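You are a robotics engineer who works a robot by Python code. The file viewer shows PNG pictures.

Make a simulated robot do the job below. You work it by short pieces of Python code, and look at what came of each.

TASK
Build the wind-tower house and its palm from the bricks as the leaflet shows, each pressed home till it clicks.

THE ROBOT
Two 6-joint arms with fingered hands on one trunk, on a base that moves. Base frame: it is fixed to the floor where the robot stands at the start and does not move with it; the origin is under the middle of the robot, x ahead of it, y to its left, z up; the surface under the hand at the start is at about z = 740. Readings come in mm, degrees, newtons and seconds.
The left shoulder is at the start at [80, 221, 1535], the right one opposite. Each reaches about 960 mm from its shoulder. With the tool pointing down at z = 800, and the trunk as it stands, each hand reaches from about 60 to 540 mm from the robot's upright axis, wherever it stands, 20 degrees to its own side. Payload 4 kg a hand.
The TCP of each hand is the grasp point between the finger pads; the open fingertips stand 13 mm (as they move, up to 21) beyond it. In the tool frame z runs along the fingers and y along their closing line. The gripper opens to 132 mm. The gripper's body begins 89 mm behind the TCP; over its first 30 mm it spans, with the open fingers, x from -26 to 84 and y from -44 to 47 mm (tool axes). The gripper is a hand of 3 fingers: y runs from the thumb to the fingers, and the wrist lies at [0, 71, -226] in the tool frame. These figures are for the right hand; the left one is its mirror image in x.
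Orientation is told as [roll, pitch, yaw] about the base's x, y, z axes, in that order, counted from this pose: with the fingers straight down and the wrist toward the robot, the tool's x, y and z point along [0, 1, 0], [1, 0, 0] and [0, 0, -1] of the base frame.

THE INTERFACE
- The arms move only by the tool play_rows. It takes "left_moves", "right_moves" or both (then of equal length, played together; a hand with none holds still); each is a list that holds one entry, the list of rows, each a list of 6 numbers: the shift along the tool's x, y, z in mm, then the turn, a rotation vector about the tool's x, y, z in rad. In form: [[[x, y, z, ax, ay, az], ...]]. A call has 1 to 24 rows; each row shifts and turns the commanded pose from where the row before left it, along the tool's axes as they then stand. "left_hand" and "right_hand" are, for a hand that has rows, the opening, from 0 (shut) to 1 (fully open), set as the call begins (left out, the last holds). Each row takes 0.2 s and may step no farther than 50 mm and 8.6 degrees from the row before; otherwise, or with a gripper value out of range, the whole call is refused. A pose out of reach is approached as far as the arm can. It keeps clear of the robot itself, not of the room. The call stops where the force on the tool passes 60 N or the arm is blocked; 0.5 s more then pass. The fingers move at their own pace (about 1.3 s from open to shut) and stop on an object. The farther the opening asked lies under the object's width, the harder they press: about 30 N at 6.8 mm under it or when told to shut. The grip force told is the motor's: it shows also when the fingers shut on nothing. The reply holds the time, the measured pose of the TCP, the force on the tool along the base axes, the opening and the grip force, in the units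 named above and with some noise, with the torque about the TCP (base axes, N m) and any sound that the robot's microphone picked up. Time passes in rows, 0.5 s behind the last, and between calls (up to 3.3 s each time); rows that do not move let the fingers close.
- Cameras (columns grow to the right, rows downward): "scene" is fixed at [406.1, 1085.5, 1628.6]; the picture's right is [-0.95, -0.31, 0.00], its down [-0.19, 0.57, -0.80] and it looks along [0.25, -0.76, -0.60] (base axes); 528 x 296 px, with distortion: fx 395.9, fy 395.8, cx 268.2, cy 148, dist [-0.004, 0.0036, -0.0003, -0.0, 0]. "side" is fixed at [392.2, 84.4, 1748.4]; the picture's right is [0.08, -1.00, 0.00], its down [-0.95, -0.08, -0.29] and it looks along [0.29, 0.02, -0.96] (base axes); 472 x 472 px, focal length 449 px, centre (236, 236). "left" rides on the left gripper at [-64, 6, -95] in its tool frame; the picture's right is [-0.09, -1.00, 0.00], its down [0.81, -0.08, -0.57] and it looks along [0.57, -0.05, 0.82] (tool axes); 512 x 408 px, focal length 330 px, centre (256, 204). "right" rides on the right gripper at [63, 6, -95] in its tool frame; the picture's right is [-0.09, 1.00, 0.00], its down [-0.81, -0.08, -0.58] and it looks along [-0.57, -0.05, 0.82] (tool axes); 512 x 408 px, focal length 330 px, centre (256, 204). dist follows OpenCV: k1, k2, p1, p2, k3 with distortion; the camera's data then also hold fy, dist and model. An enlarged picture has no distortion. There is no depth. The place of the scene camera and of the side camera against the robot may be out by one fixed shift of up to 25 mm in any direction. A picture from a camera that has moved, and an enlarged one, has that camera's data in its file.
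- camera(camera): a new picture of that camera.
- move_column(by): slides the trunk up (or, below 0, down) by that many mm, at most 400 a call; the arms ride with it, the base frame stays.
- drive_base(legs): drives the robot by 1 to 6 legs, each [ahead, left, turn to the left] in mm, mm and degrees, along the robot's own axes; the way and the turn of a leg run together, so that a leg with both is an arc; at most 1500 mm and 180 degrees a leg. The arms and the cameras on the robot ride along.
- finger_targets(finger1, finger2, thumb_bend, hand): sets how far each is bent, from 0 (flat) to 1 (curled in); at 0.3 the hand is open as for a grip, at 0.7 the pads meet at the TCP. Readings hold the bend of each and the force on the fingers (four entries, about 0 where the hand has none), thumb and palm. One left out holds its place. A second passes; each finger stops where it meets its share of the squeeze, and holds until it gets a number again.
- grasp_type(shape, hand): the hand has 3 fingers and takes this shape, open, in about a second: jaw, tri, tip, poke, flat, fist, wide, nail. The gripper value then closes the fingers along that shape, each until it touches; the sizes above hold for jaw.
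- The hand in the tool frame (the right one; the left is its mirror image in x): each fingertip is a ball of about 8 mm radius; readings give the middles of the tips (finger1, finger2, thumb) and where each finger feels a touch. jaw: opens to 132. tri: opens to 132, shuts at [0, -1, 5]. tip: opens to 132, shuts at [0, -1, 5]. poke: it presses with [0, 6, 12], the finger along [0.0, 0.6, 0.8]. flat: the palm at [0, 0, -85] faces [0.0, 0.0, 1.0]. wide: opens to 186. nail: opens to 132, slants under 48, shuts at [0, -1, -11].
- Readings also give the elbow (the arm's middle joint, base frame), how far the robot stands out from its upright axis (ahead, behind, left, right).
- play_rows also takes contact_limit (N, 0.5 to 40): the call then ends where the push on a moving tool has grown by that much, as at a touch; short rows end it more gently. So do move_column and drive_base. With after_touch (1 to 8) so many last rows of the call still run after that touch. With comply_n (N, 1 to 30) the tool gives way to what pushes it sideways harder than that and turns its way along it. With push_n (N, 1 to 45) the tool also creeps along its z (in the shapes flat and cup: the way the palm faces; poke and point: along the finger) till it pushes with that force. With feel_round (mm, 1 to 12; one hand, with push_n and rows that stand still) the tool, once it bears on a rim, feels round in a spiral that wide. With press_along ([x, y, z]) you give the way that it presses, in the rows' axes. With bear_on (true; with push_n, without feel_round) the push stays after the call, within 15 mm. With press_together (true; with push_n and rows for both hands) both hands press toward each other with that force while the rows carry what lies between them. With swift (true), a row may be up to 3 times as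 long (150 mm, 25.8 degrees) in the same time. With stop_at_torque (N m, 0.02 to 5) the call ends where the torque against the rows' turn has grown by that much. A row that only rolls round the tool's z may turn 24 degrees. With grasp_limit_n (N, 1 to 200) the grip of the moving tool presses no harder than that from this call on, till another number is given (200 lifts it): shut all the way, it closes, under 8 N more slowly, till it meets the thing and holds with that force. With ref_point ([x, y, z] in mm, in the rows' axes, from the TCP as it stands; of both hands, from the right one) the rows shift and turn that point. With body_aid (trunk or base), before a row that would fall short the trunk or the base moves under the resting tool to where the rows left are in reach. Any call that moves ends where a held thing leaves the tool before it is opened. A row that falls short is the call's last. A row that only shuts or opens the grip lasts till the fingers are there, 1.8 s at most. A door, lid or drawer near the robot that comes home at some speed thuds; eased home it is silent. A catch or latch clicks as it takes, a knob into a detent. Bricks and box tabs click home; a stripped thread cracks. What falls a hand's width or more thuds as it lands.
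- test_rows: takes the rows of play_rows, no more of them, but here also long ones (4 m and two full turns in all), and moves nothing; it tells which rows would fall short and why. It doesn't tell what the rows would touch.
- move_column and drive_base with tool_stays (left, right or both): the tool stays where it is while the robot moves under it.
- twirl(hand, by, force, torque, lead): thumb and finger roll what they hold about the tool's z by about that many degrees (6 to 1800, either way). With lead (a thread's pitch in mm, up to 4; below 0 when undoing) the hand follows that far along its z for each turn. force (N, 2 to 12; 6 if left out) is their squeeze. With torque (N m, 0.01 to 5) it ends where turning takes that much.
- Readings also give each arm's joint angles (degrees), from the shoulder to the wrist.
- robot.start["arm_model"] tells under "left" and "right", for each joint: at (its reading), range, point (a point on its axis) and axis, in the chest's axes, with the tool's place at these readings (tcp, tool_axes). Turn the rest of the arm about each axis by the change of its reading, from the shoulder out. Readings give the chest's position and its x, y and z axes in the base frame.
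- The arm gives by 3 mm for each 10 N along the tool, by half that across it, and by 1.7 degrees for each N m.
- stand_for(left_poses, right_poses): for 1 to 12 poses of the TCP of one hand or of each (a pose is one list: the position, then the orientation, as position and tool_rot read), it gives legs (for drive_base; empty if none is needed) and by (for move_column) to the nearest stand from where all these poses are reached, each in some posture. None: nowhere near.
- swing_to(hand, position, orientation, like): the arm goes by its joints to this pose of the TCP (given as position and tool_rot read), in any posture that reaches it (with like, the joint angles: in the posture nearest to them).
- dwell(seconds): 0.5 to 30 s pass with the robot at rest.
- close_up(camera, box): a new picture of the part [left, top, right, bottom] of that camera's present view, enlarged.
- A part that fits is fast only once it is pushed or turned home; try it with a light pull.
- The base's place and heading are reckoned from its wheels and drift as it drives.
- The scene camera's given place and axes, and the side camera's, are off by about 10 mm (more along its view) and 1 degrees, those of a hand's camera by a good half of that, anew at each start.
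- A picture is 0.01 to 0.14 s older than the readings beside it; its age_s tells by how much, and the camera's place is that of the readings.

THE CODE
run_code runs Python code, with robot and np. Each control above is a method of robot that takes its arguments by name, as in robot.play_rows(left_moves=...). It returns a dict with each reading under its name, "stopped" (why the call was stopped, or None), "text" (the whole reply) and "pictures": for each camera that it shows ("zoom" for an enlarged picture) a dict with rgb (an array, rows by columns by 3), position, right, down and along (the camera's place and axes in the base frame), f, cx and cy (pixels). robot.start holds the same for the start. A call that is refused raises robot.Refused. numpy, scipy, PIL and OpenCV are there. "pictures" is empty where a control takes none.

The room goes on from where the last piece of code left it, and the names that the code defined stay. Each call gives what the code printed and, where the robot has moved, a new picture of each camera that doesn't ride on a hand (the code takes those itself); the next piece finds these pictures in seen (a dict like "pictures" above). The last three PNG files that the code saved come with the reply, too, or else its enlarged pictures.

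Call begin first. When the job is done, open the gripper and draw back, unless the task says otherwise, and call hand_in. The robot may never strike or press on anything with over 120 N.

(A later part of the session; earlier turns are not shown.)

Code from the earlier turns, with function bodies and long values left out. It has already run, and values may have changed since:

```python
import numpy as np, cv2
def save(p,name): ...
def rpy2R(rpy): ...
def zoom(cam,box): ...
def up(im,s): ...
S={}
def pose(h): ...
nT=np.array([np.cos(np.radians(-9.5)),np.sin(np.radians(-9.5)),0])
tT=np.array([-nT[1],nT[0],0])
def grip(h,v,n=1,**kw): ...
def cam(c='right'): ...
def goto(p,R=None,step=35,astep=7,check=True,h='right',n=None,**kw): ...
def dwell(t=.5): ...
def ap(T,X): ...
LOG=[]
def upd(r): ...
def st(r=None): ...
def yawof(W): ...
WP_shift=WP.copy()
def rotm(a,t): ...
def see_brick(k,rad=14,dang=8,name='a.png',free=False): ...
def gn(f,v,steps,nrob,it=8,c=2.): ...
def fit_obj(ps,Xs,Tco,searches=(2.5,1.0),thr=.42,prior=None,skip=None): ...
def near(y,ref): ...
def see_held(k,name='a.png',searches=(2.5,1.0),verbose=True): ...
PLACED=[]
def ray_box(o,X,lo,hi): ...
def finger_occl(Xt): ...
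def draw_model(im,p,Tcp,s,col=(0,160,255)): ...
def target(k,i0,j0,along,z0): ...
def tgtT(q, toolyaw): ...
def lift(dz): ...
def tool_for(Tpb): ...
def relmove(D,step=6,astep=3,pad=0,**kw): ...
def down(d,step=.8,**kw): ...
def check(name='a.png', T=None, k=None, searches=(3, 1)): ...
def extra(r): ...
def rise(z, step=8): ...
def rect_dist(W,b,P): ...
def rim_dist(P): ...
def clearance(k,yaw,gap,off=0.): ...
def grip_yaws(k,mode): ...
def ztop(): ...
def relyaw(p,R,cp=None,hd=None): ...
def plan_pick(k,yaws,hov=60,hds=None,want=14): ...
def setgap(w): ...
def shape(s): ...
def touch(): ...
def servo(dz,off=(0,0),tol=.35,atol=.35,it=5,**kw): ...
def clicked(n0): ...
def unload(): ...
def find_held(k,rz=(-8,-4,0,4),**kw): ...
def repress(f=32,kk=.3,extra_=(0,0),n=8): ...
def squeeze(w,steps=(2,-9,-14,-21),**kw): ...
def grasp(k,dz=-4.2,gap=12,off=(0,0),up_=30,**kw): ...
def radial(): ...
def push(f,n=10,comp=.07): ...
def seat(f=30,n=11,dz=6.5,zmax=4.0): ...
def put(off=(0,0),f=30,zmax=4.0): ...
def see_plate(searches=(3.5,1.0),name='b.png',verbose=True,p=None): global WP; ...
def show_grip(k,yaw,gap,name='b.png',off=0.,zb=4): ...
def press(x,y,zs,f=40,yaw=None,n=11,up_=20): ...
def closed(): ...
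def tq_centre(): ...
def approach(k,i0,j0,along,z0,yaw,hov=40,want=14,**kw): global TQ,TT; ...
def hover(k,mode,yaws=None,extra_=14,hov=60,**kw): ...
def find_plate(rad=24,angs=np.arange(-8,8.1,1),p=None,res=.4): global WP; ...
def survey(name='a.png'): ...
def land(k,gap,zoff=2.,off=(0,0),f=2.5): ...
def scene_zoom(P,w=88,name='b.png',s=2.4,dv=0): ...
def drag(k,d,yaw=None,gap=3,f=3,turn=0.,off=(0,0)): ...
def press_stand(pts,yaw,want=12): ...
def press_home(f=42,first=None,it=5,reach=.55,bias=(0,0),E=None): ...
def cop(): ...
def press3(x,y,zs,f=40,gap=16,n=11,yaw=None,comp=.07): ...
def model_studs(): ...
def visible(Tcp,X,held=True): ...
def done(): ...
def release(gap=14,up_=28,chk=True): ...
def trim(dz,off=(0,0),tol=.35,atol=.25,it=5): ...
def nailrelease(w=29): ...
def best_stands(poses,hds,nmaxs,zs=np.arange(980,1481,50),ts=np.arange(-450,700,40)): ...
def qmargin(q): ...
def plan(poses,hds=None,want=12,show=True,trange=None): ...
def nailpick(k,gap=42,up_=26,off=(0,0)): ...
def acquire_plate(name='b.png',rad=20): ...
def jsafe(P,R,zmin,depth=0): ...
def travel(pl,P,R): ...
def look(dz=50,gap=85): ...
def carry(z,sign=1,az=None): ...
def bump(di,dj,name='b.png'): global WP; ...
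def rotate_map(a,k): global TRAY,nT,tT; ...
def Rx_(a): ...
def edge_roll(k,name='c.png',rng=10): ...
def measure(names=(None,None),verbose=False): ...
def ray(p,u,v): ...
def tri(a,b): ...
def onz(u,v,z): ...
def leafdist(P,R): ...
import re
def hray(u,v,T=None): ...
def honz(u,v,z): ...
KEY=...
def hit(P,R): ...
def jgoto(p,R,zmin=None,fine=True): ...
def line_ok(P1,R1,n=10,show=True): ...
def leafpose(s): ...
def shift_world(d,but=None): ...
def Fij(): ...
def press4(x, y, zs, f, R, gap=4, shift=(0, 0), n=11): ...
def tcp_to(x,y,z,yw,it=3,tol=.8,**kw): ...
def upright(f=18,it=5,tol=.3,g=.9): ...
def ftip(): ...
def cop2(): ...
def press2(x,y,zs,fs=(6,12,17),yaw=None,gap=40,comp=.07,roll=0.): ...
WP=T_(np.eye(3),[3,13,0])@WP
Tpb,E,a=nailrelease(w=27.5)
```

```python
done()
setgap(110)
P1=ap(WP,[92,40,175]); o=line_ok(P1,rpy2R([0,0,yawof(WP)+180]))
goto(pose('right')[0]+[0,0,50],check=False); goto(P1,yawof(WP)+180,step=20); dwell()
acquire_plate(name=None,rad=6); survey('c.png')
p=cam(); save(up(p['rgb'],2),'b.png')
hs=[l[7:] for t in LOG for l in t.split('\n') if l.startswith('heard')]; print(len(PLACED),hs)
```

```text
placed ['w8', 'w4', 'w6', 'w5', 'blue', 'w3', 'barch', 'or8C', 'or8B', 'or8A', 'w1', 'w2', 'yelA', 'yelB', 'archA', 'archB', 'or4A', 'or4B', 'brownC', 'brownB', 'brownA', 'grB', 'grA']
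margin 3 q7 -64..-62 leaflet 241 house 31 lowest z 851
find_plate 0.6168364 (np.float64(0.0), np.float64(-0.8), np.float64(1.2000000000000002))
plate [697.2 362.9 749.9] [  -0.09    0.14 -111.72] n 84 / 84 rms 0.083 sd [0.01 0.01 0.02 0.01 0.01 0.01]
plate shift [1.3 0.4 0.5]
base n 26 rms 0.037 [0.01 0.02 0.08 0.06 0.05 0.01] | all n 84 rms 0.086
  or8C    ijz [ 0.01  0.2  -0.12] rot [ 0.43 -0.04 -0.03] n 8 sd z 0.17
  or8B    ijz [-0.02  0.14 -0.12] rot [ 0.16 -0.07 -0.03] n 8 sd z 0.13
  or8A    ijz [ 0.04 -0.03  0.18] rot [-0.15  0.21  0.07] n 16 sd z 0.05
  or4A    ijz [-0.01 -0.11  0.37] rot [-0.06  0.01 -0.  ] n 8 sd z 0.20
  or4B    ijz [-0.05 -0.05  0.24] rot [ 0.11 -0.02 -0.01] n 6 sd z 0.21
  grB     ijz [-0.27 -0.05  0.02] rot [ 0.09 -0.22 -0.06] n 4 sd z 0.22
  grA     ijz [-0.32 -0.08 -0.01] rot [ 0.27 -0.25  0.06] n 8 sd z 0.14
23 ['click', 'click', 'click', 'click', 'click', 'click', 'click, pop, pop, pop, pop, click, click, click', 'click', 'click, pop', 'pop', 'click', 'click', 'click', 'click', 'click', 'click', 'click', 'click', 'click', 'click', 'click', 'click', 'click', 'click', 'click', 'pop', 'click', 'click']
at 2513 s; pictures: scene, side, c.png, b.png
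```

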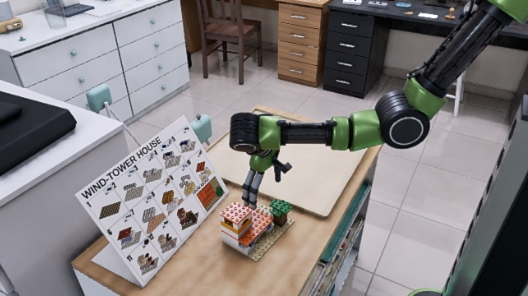

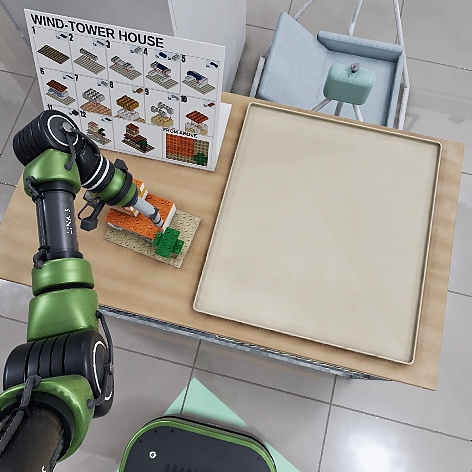

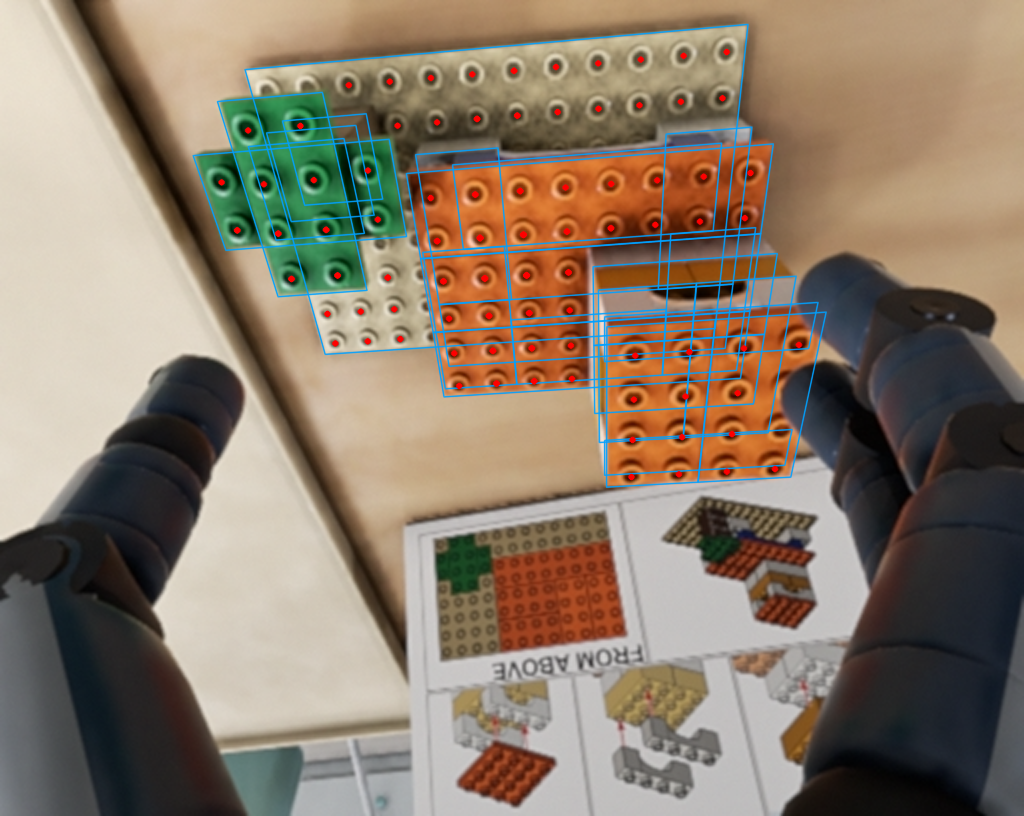

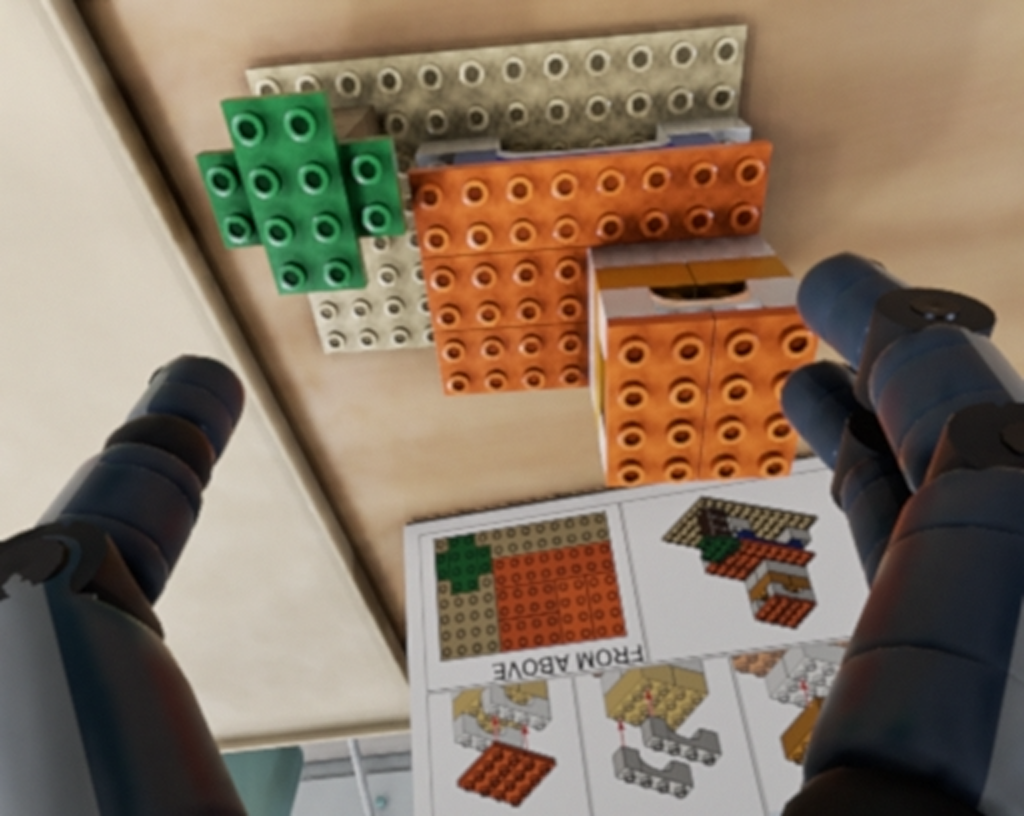

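```python
idx=[i for i,t in enumerate(LOG) if 'heard' in t]
def brief(t):
    d={l.split(':')[0]:l.split(':',1)[1].strip() for l in t.split('\n') if ':' in l}
    return ' '.join([d.get('time_s',''),d.get('right_position',''),d.get('right_tool_rot',''),'F',d.get('right_wrist_force',''),'w',d.get('right_grip_width',''),'gf',d.get('right_gripper_force',''),'>>'+d['heard'] if 'heard' in d else ''])
for i in range(idx[8]-4,idx[9]+4): print(i,brief(LOG[i]))
print('...')
for i in range(idx[9]+4,idx[11]+1):
    b=brief(LOG[i]); m=re.search(r'F \[([^\]]*)\]',b)
    if m and (float(m.group(1).split(',')[2])>12 or '>>' in b): print(i,b)
```

```text
482 987.4 [790.7, 305.9, 827.8] [-0.2, -0.4, 164.8] F [-0.3, -0.9, 0.2] w 85.9 gf 0.1 
483 991.1 [790.7, 306.0, 828.1] [-0.2, -0.3, 164.8] F [-0.3, 0.3, 0.4] w 0.2 gf 30.2 
484 992.1 [785.8, 319.7, 814.2] [0.1, -0.2, 164.7] F [-0.7, -0.2, 0.6] w 0.2 gf 29.6 
485 995.1 [787.4, 318.4, 809.0] [0.1, -0.2, 164.7] F [0.7, 1.1, 0.5] w 0.2 gf 29.8 
486 997.5 [789.9, 318.1, 803.9] [-0.4, 1.0, 164.7] F [2.1, -3.9, 43.2] w 0.2 gf 5.1 >>click, pop
487 999.1 [783.7, 318.0, 818.2] [0.1, 0.1, 164.7] F [0.9, 0.2, -0.8] w 0.2 gf 17.5 >>pop
488 1000.0 [783.8, 316.4, 826.0] [0.2, 0.1, 164.7] F [-0.3, -0.3, -0.3] w 0.2 gf 24.7 
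489 1001.2 [783.8, 316.4, 825.8] [0.2, 0.1, 164.7] F [-1.1, 0.3, -0.7] w 84.8 gf 0.1 
490 1002.0 [789.1, 306.1, 828.3] [-0.1, -0.1, 164.8] F [-0.7, 0.0, 0.2] w 84.8 gf 0.2 
...
502 1023.3 [786.2, 309.0, 806.1] [-0.1, -0.1, 75.1] F [0.9, 1.2, 1.0] w 16.0 gf 0.0 >>click
503 1025.6 [788.3, 310.0, 802.9] [-0.8, -0.1, 75.2] F [-2.4, 0.4, 41.4] w 20.6 gf 5.2 
512 1039.4 [787.1, 310.0, 803.5] [-0.4, -0.1, 75.1] F [-4.2, -0.3, 42.7] w 21.3 gf 17.2 
520 1050.5 [795.1, 346.2, 809.6] [-0.6, 0.6, 75.2] F [-6.0, -1.1, 44.4] w 15.5 gf 0.0 
527 1061.1 [777.0, 273.2, 809.4] [-0.6, 0.6, 76.1] F [-4.8, 0.4, 43.9] w 15.9 gf 0.1 
575 1140.2 [755.7, 314.3, 806.0] [-0.4, -1.1, 74.9] F [-2.7, -3.3, 38.8] w 72.5 gf 0.1 >>click
at 2513 s; pictures: none, as the robot has not moved
```

```python
def sideR(face,lean):
    # tool pose whose camera looks at the given face of the house
    yw={'right':270,'front':180,'left':90}[face]+yawof(WP)
    R0_=rpy2R([0,0,yw]); ax=np.cross([0,0,1.],R0_[:,0]); return rotm(ax,np.radians(lean))@R0_
RV=sideR('right',48); PV=ap(WP,[228,92,78])
print((WP[:3,:3].T@(RV@[63,6,-95])).round(),(WP[:3,:3].T@(RV@[0,71,-226])).round(),hit(PV,RV),(PV+KEY[:,:3]@RV.T)[:,2]-KEY[:,3])
PH=PV+[0,0,100]
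pl=plan([(PV,RV),(PH,RV),(PH,sideR('right',0))],trange=(-450,500),want=14)
setgap(10); goto(pose('right')[0]-nT*40-tT*60,check=False)
travel(pl,PH,sideR('right',0)); 
o=line_ok(PH,RV)
if o[:,0].min()>1 and o[:,2:4].min()>25: goto(PH,RV,step=15,astep=5)
o=line_ok(PV,RV)
if o[:,0].min()>1 and o[:,2:4].min()>15 and o[:,4].min()>770: r=goto(PV,RV,step=12,contact_limit=4); dwell(); st(r)
p=cam(); im=up(p['rgb'],2); save(im,'a.png')
```

```text
[113.  -6.  17.] [168. -71. 151.] (np.float64(140.3786521224684), np.float64(22.626415831655983)) [811.87640739 811.87640739 810.53075435 835.98728467 835.98728467 853.48077408 893.62861047 911.09992442 806.62215786]
plan margin 15.5 n -47 t -90 hd 76.0 zc 1330 | now n -47 t 190 zc 1530
margin 18 q7 -143..-134 leaflet 188 house 103 lowest z 907
margin 15 q7 -140..-134 leaflet 140 house 23 lowest z 807
pos [699.2, 116.6, 829.5] [-47.9, 0.0, 158.2] F [-0.4, 0.4, 0.2] T [0.03, 0.02, 0.02] w 9.6 gf 0.1 None
at 2537 s; pictures: scene, side, a.png
```

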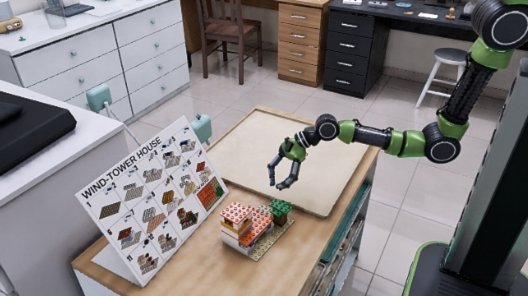

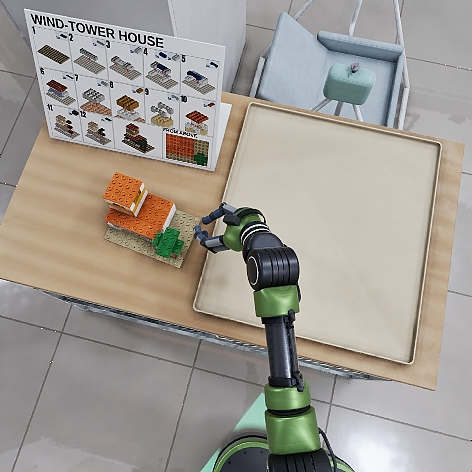

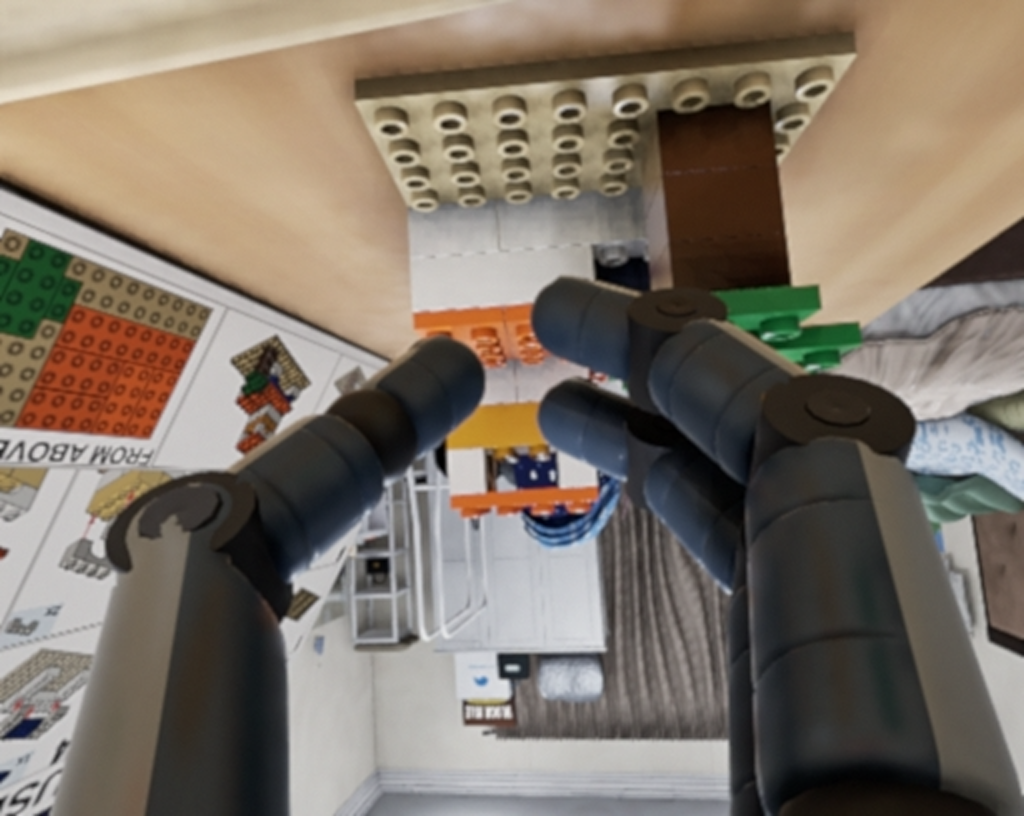

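```python
goto(pose('right')[0]+WP[:3,0]*8,check=False); setgap(110); dwell()
def zs(box,name): 
    p=zoom('right',box); save(up(np.ascontiguousarray(p['rgb'][::-1,::-1]),2.2),name); return p
zs([198,90,308,178],'a.png'); zs([310,40,445,190],'b.png'); zs([205,165,325,262],'c.png')
```

```text
at 2540 s; pictures: scene, side, a.png, b.png, c.png
```

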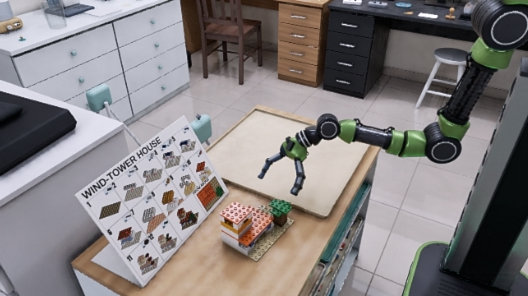

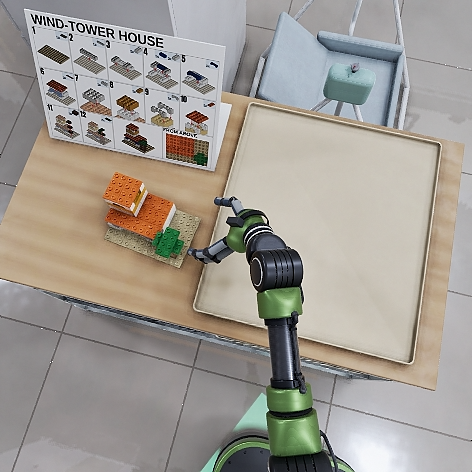

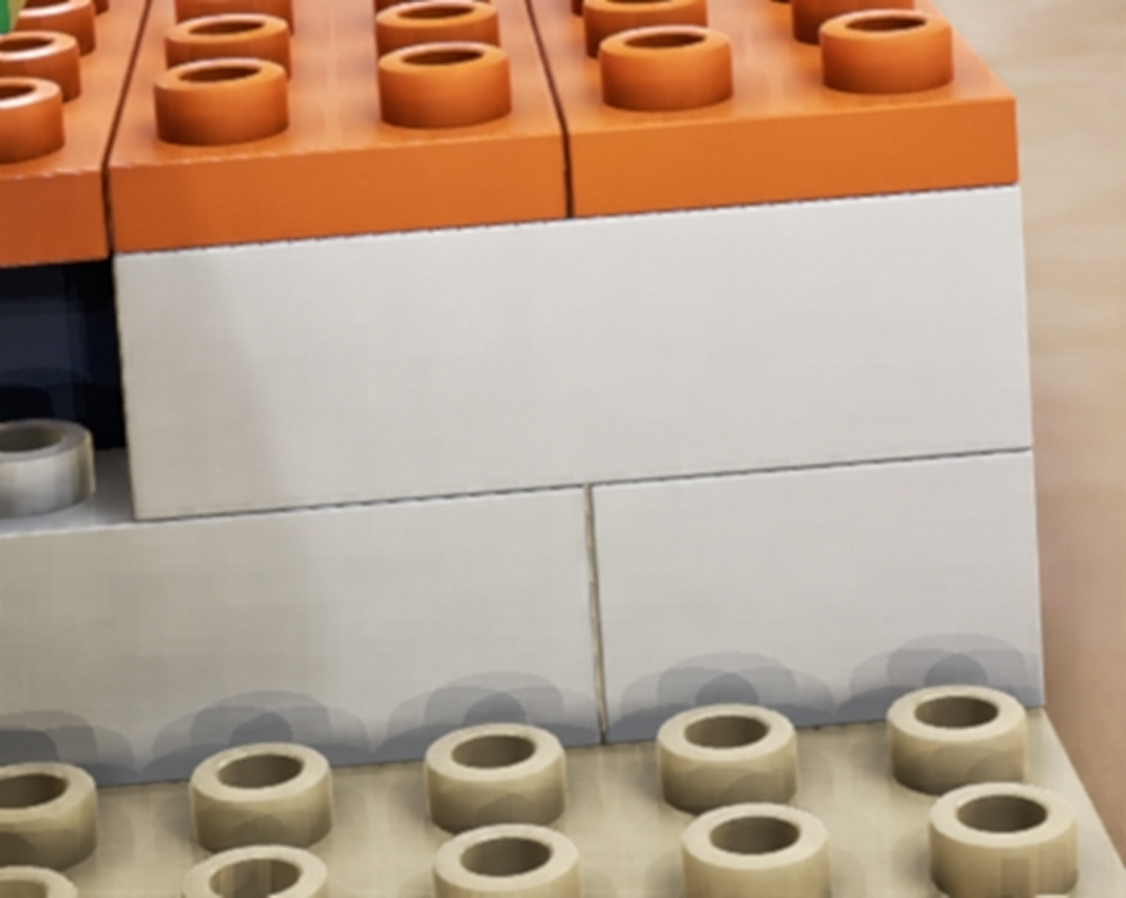

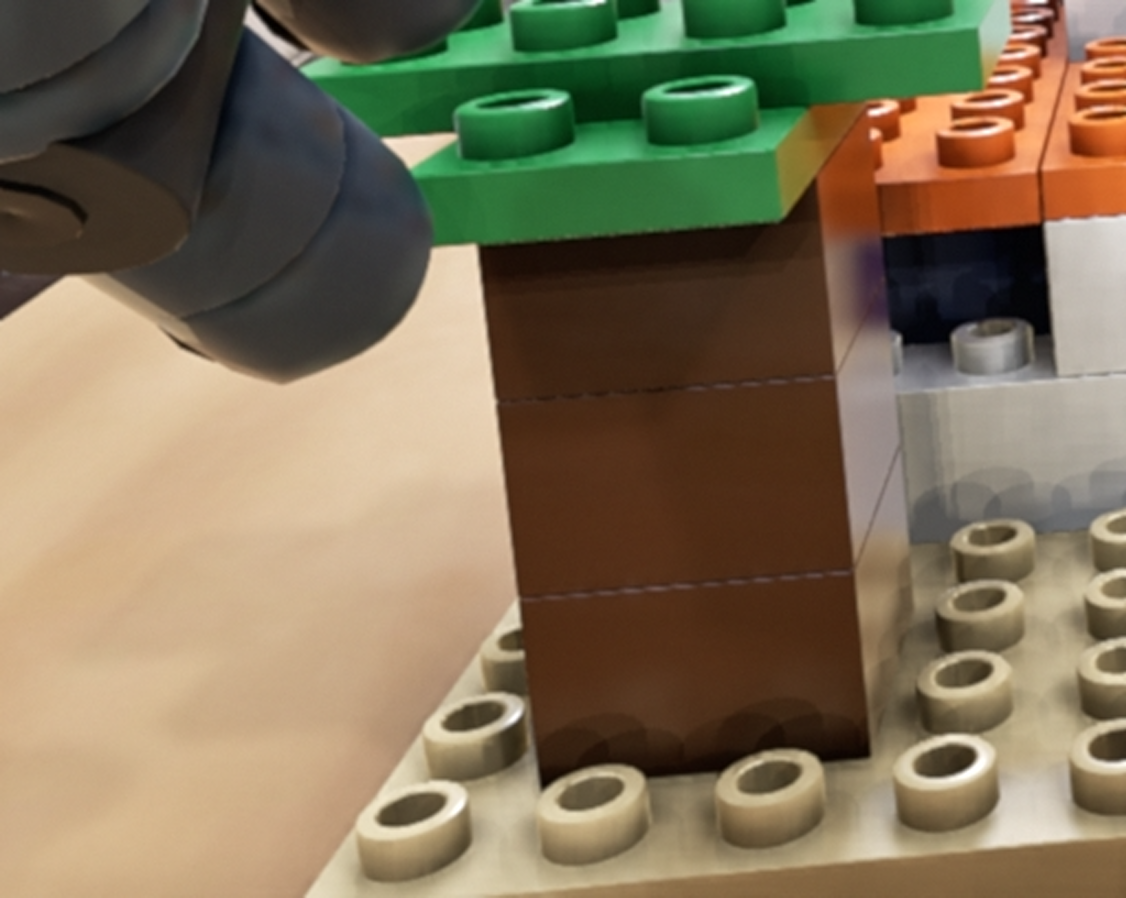

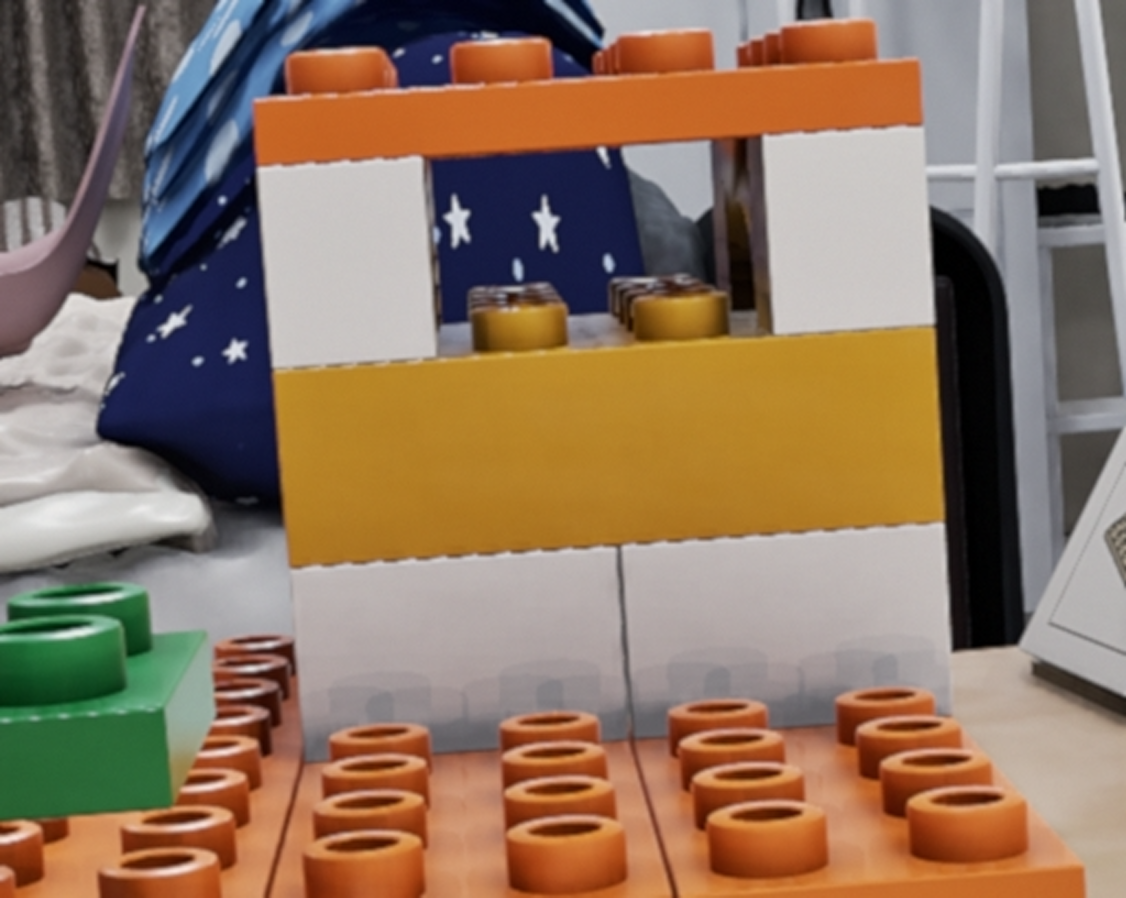

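```python
ims=[zoom('scene',[212,200,300,250])['rgb'].astype(float) for _ in range(5)]
save(up(np.mean(ims,0).astype(np.uint8),2.4),'a.png')
p=zoom('scene',[205,222,293,272]); save(up(p['rgb'],2.4),'b.png')
import os,glob
fs=sorted(glob.glob('*.png')); print(os.getcwd(),len(fs),[f for f in fs if 'side' in f][:10])
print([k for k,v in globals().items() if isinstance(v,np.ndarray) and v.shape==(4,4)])
```

```text
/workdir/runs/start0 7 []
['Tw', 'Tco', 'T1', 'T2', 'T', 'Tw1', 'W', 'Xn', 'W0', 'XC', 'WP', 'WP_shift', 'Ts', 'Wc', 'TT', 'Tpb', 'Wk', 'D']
at 2540 s; pictures: a.png, b.png
```

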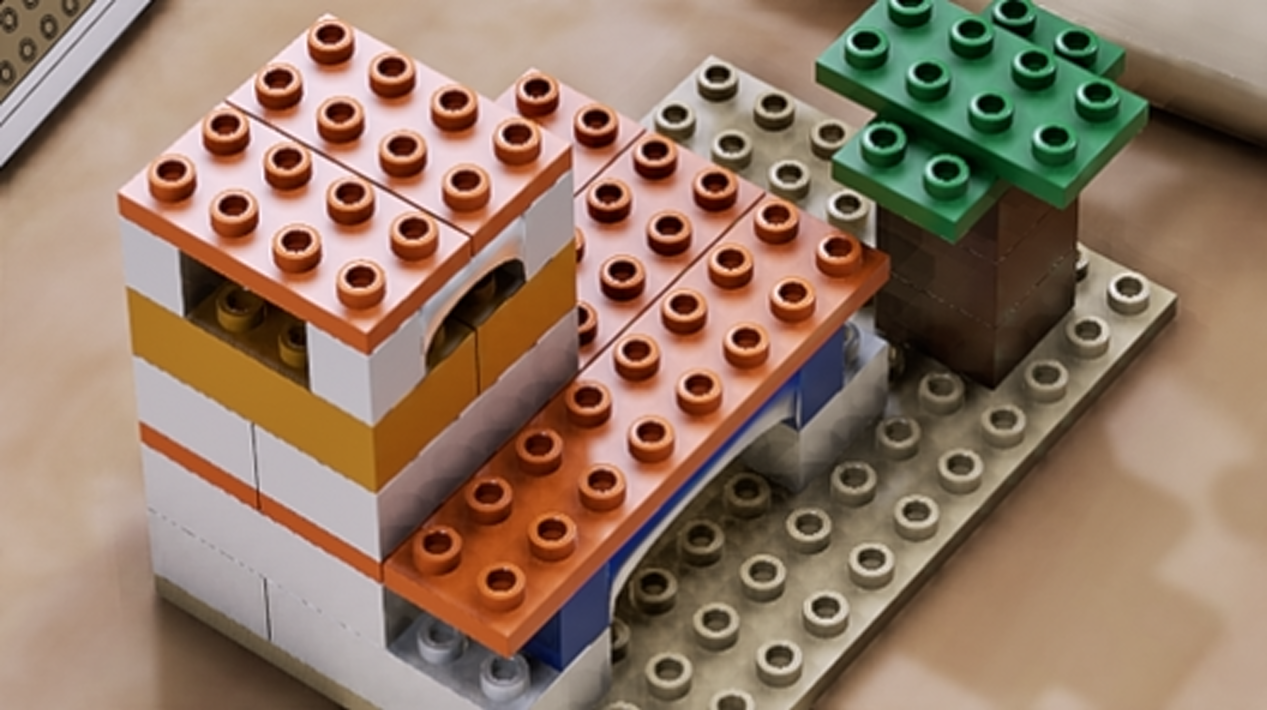

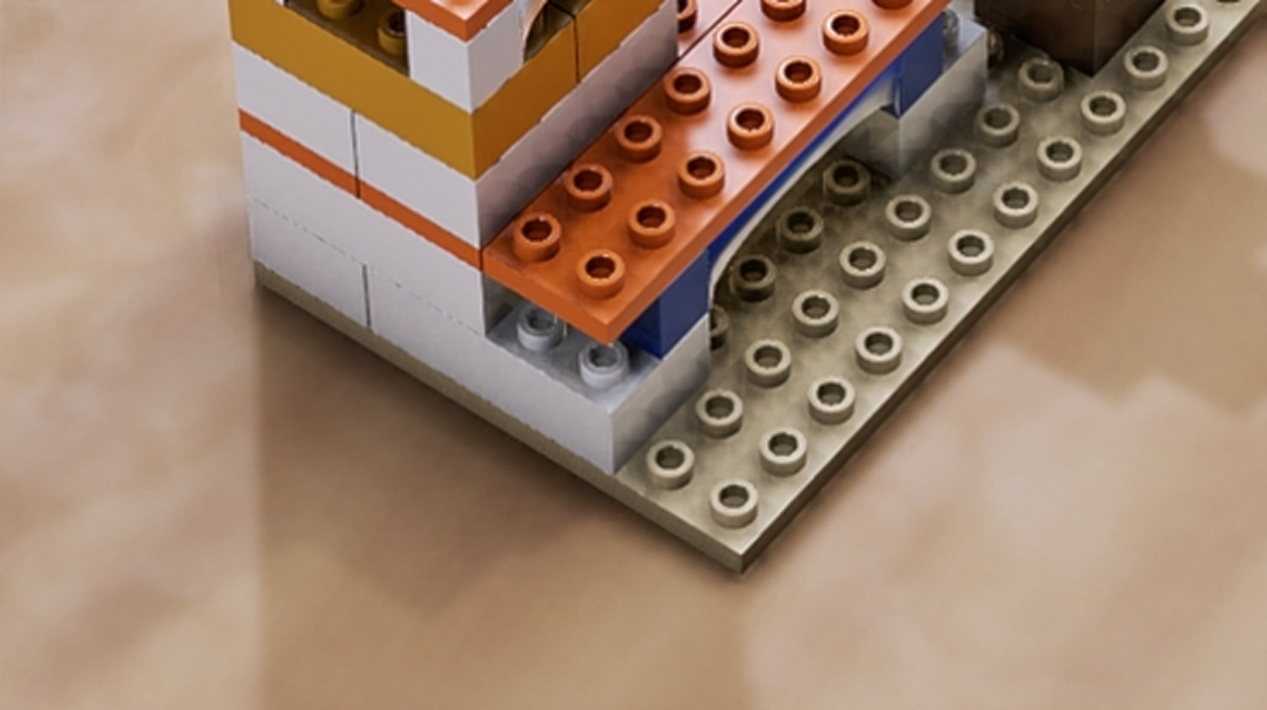

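```python
p=zoom('side',[90,170,210,290]); save(np.hstack([up(a[170:290,90:210],8) if False else up(robot.start['pictures']['side']['rgb'][170:290,90:210],8),cv2.resize(p['rgb'],(960,960),interpolation=cv2.INTER_CUBIC)]),'a.png')
print(ap(WP_shift,[96,64,0]).round(1),yawof(WP_shift))
for nm in ('Tw','Tw1','W','W0','Ts','Wc','Wk'): print(nm,ap(globals()[nm],[96,64,0]).round(1),round(yawof(globals()[nm]),1))
st0=[onz(97,247.5,746),onz(177,267,746),onz(191.75,215.5,746)]; print('start centre (side cam)',((st0[0]+st0[2])/2).round(1),np.degrees(np.arctan2(*(st0[1]-st0[0])[1::-1])))
```

```text
[786.9 298.2 750. ] -98.54632463913684
Tw [703.4 318.4 736.9] -100.3
Tw1 [795.  299.7 737.8] -98.9
W [620.5 213.  767.7] 19.4
W0 [729.3 288.2 749.9] -104.7
Ts [ 339.2  -16.3 1729.7] -85.3
Wc [688.7 398.2 751. ] 80.0
Wk [741.3 293.8 750.7] -101.6
start centre (side cam) [692.5 323.5 746. ] -99.18562736153852
at 2540 s; pictures: a.png
```

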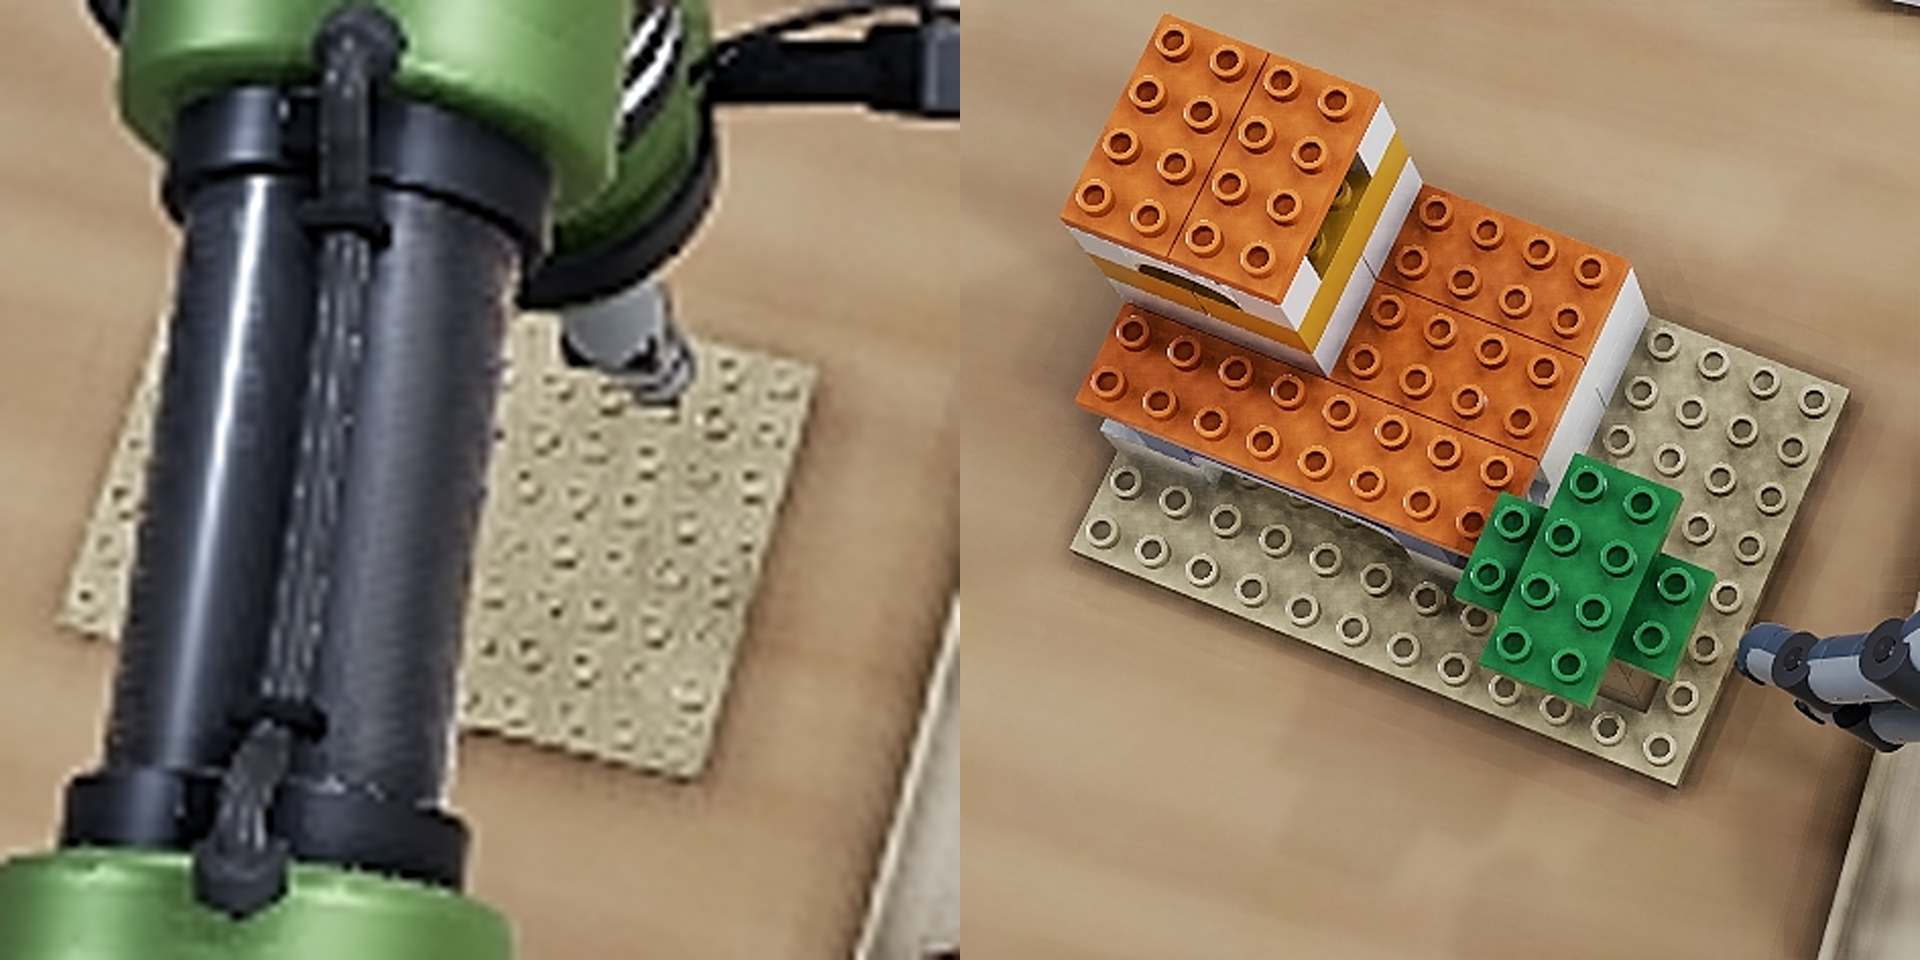

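```python
n0=len(LOG)
P,R=pose('right'); P1=P+WP[:3,0]*50+[0,0,130]; o=line_ok(P1,R)
goto(P1,R,step=15)
R2=rpy2R([0,0,135]); P2=P1-nT*110-tT*80+[0,0,20]; o=line_ok(P2,R2)
if o[:,0].min()>0: goto(P2,R2,step=15,astep=5)
shape('jaw'); grip('right',1.0,5); upd(robot.dwell(seconds=2)); st()
print([l for t in LOG[n0:] for l in t.split('\n') if l.startswith('heard')], hit(*pose('right')))
p=robot.camera(camera='side')['pictures']['side']; a=robot.start['pictures']['side']['rgb']
save(up((a*.5+p['rgb']*.5).astype(np.uint8),2),'a.png')
save(up(zoom('scene',[195,192,315,268])['rgb'],2.2),'b.png')
save(up(zoom('side',[105,115,215,175])['rgb'],2.2),'c.png')
```

```text
margin 14 q7 -140..-139 leaflet 142 house 28 lowest z 807
margin -0 q7 -140..-133 leaflet 227 house 156 lowest z 936
pos [677.2, 62.2, 957.2] [-47.9, 0.1, 158.1] F [-1.3, -0.6, -0.4] T [0.04, -0.02, -0.02] w 131.3 gf 0.0 
[] (np.float64(227.05676329992025), np.float64(155.62908235314242))
at 2546 s; pictures: scene, side, a.png, b.png, c.png
```

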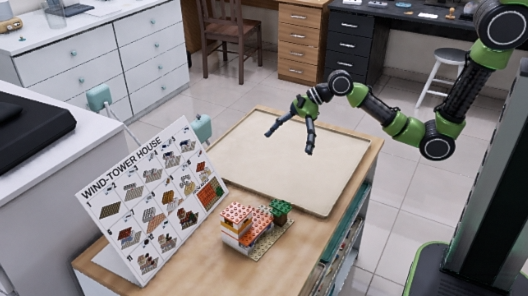

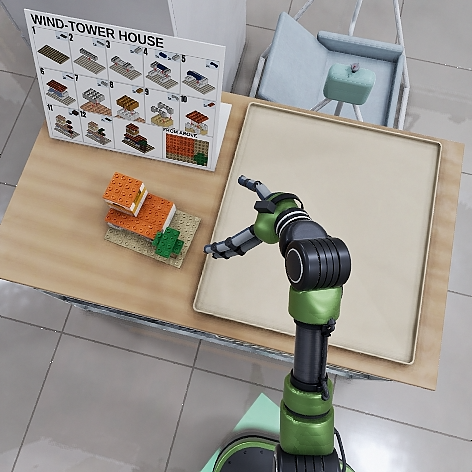

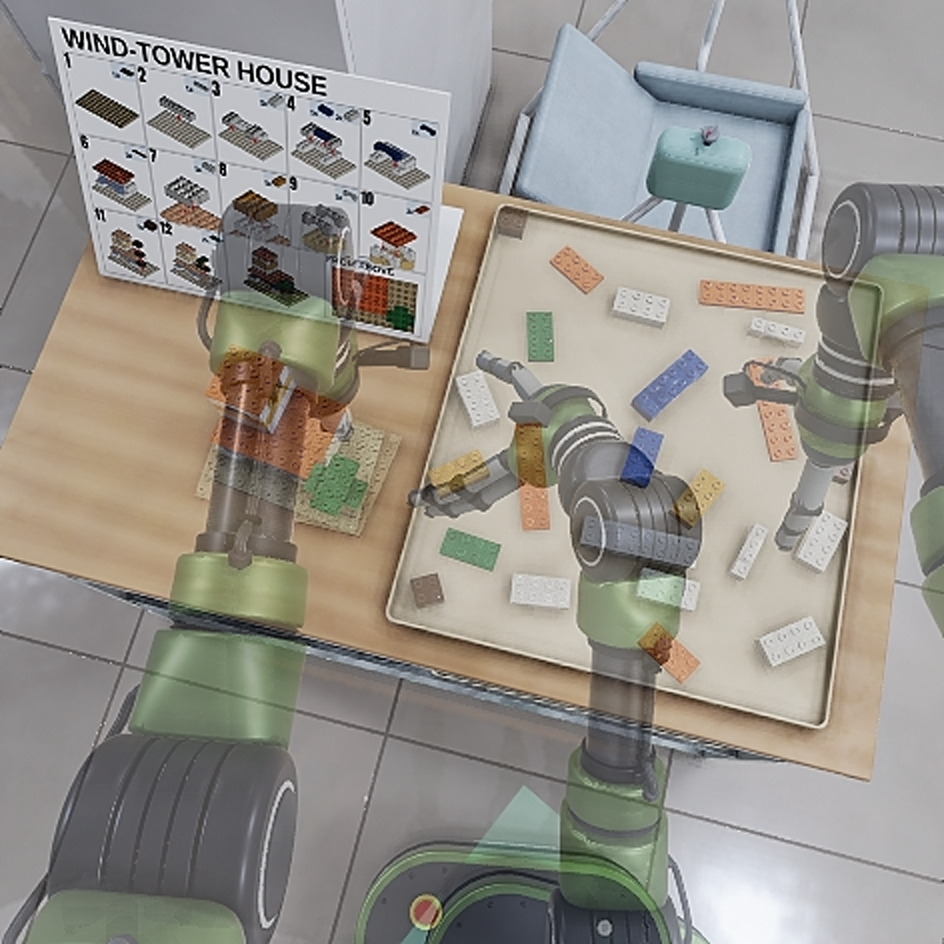

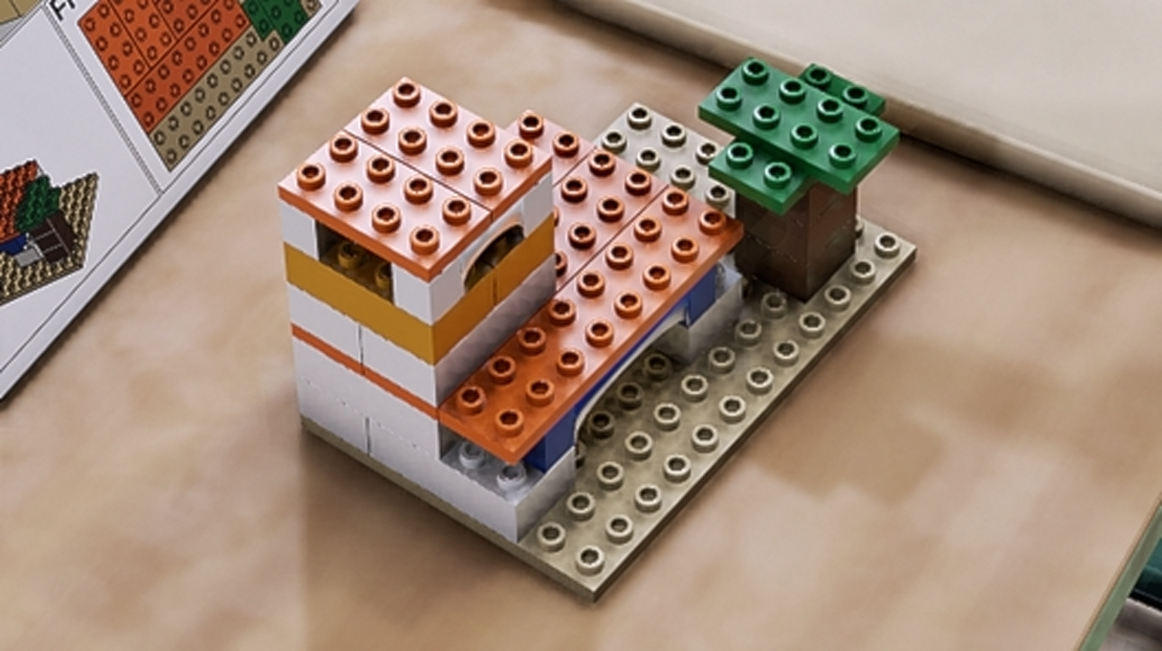

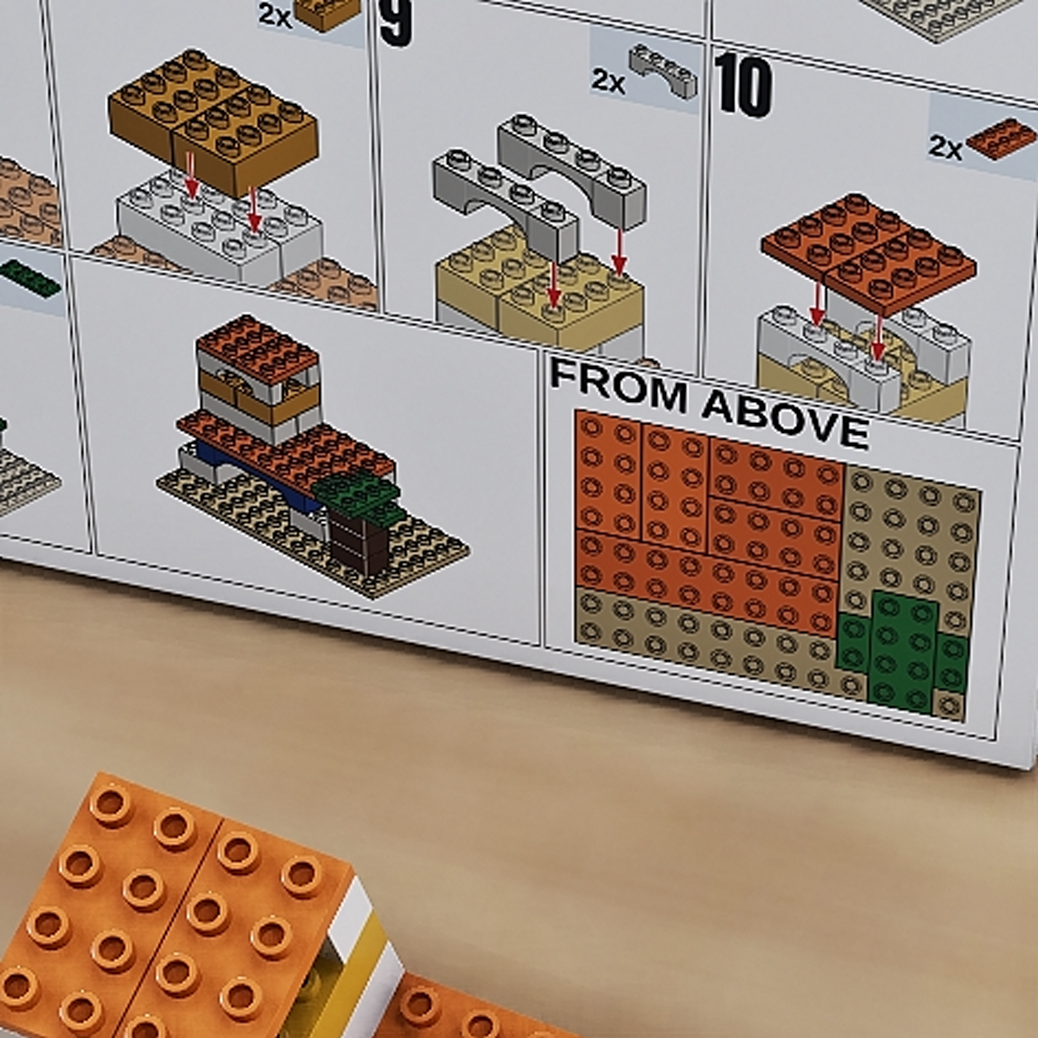

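```python
P,R=pose('right'); P1=P-tT*130-nT*20; o=line_ok(P1,R)
if o[:,0].min()>0: goto(P1,R,step=20)
upd(robot.dwell(seconds=2)); st(); print(hit(*pose('right')),S.get('left_grip_width'))
```

```text
margin 9 q7 -156..-140 leaflet 227 house 156 lowest z 936
pos [629.6, -58.5, 957.5] [-47.9, 0.0, 158.4] F [0.0, -0.3, 0.4] T [-0.01, 0.0, 0.0] w 131.4 gf 0.0 
(np.float64(311.5988322219334), np.float64(250.56040520123895)) 131.8
at 2550 s; pictures: scene, side
```

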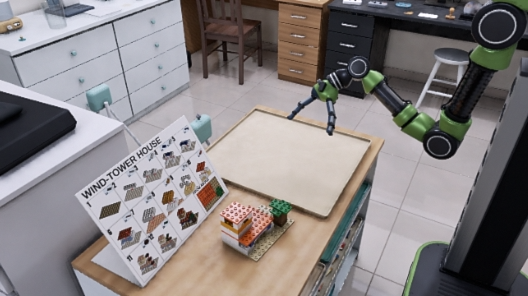

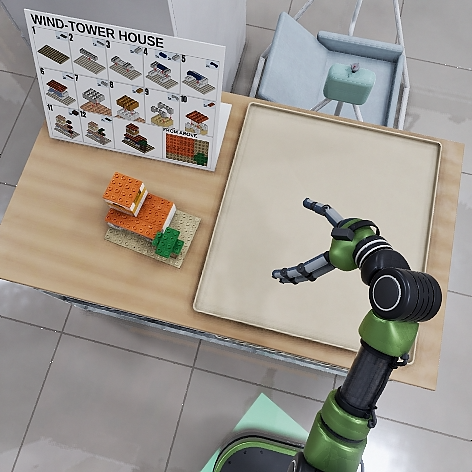

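Request:
hand_in()

```text
Handed in.
```

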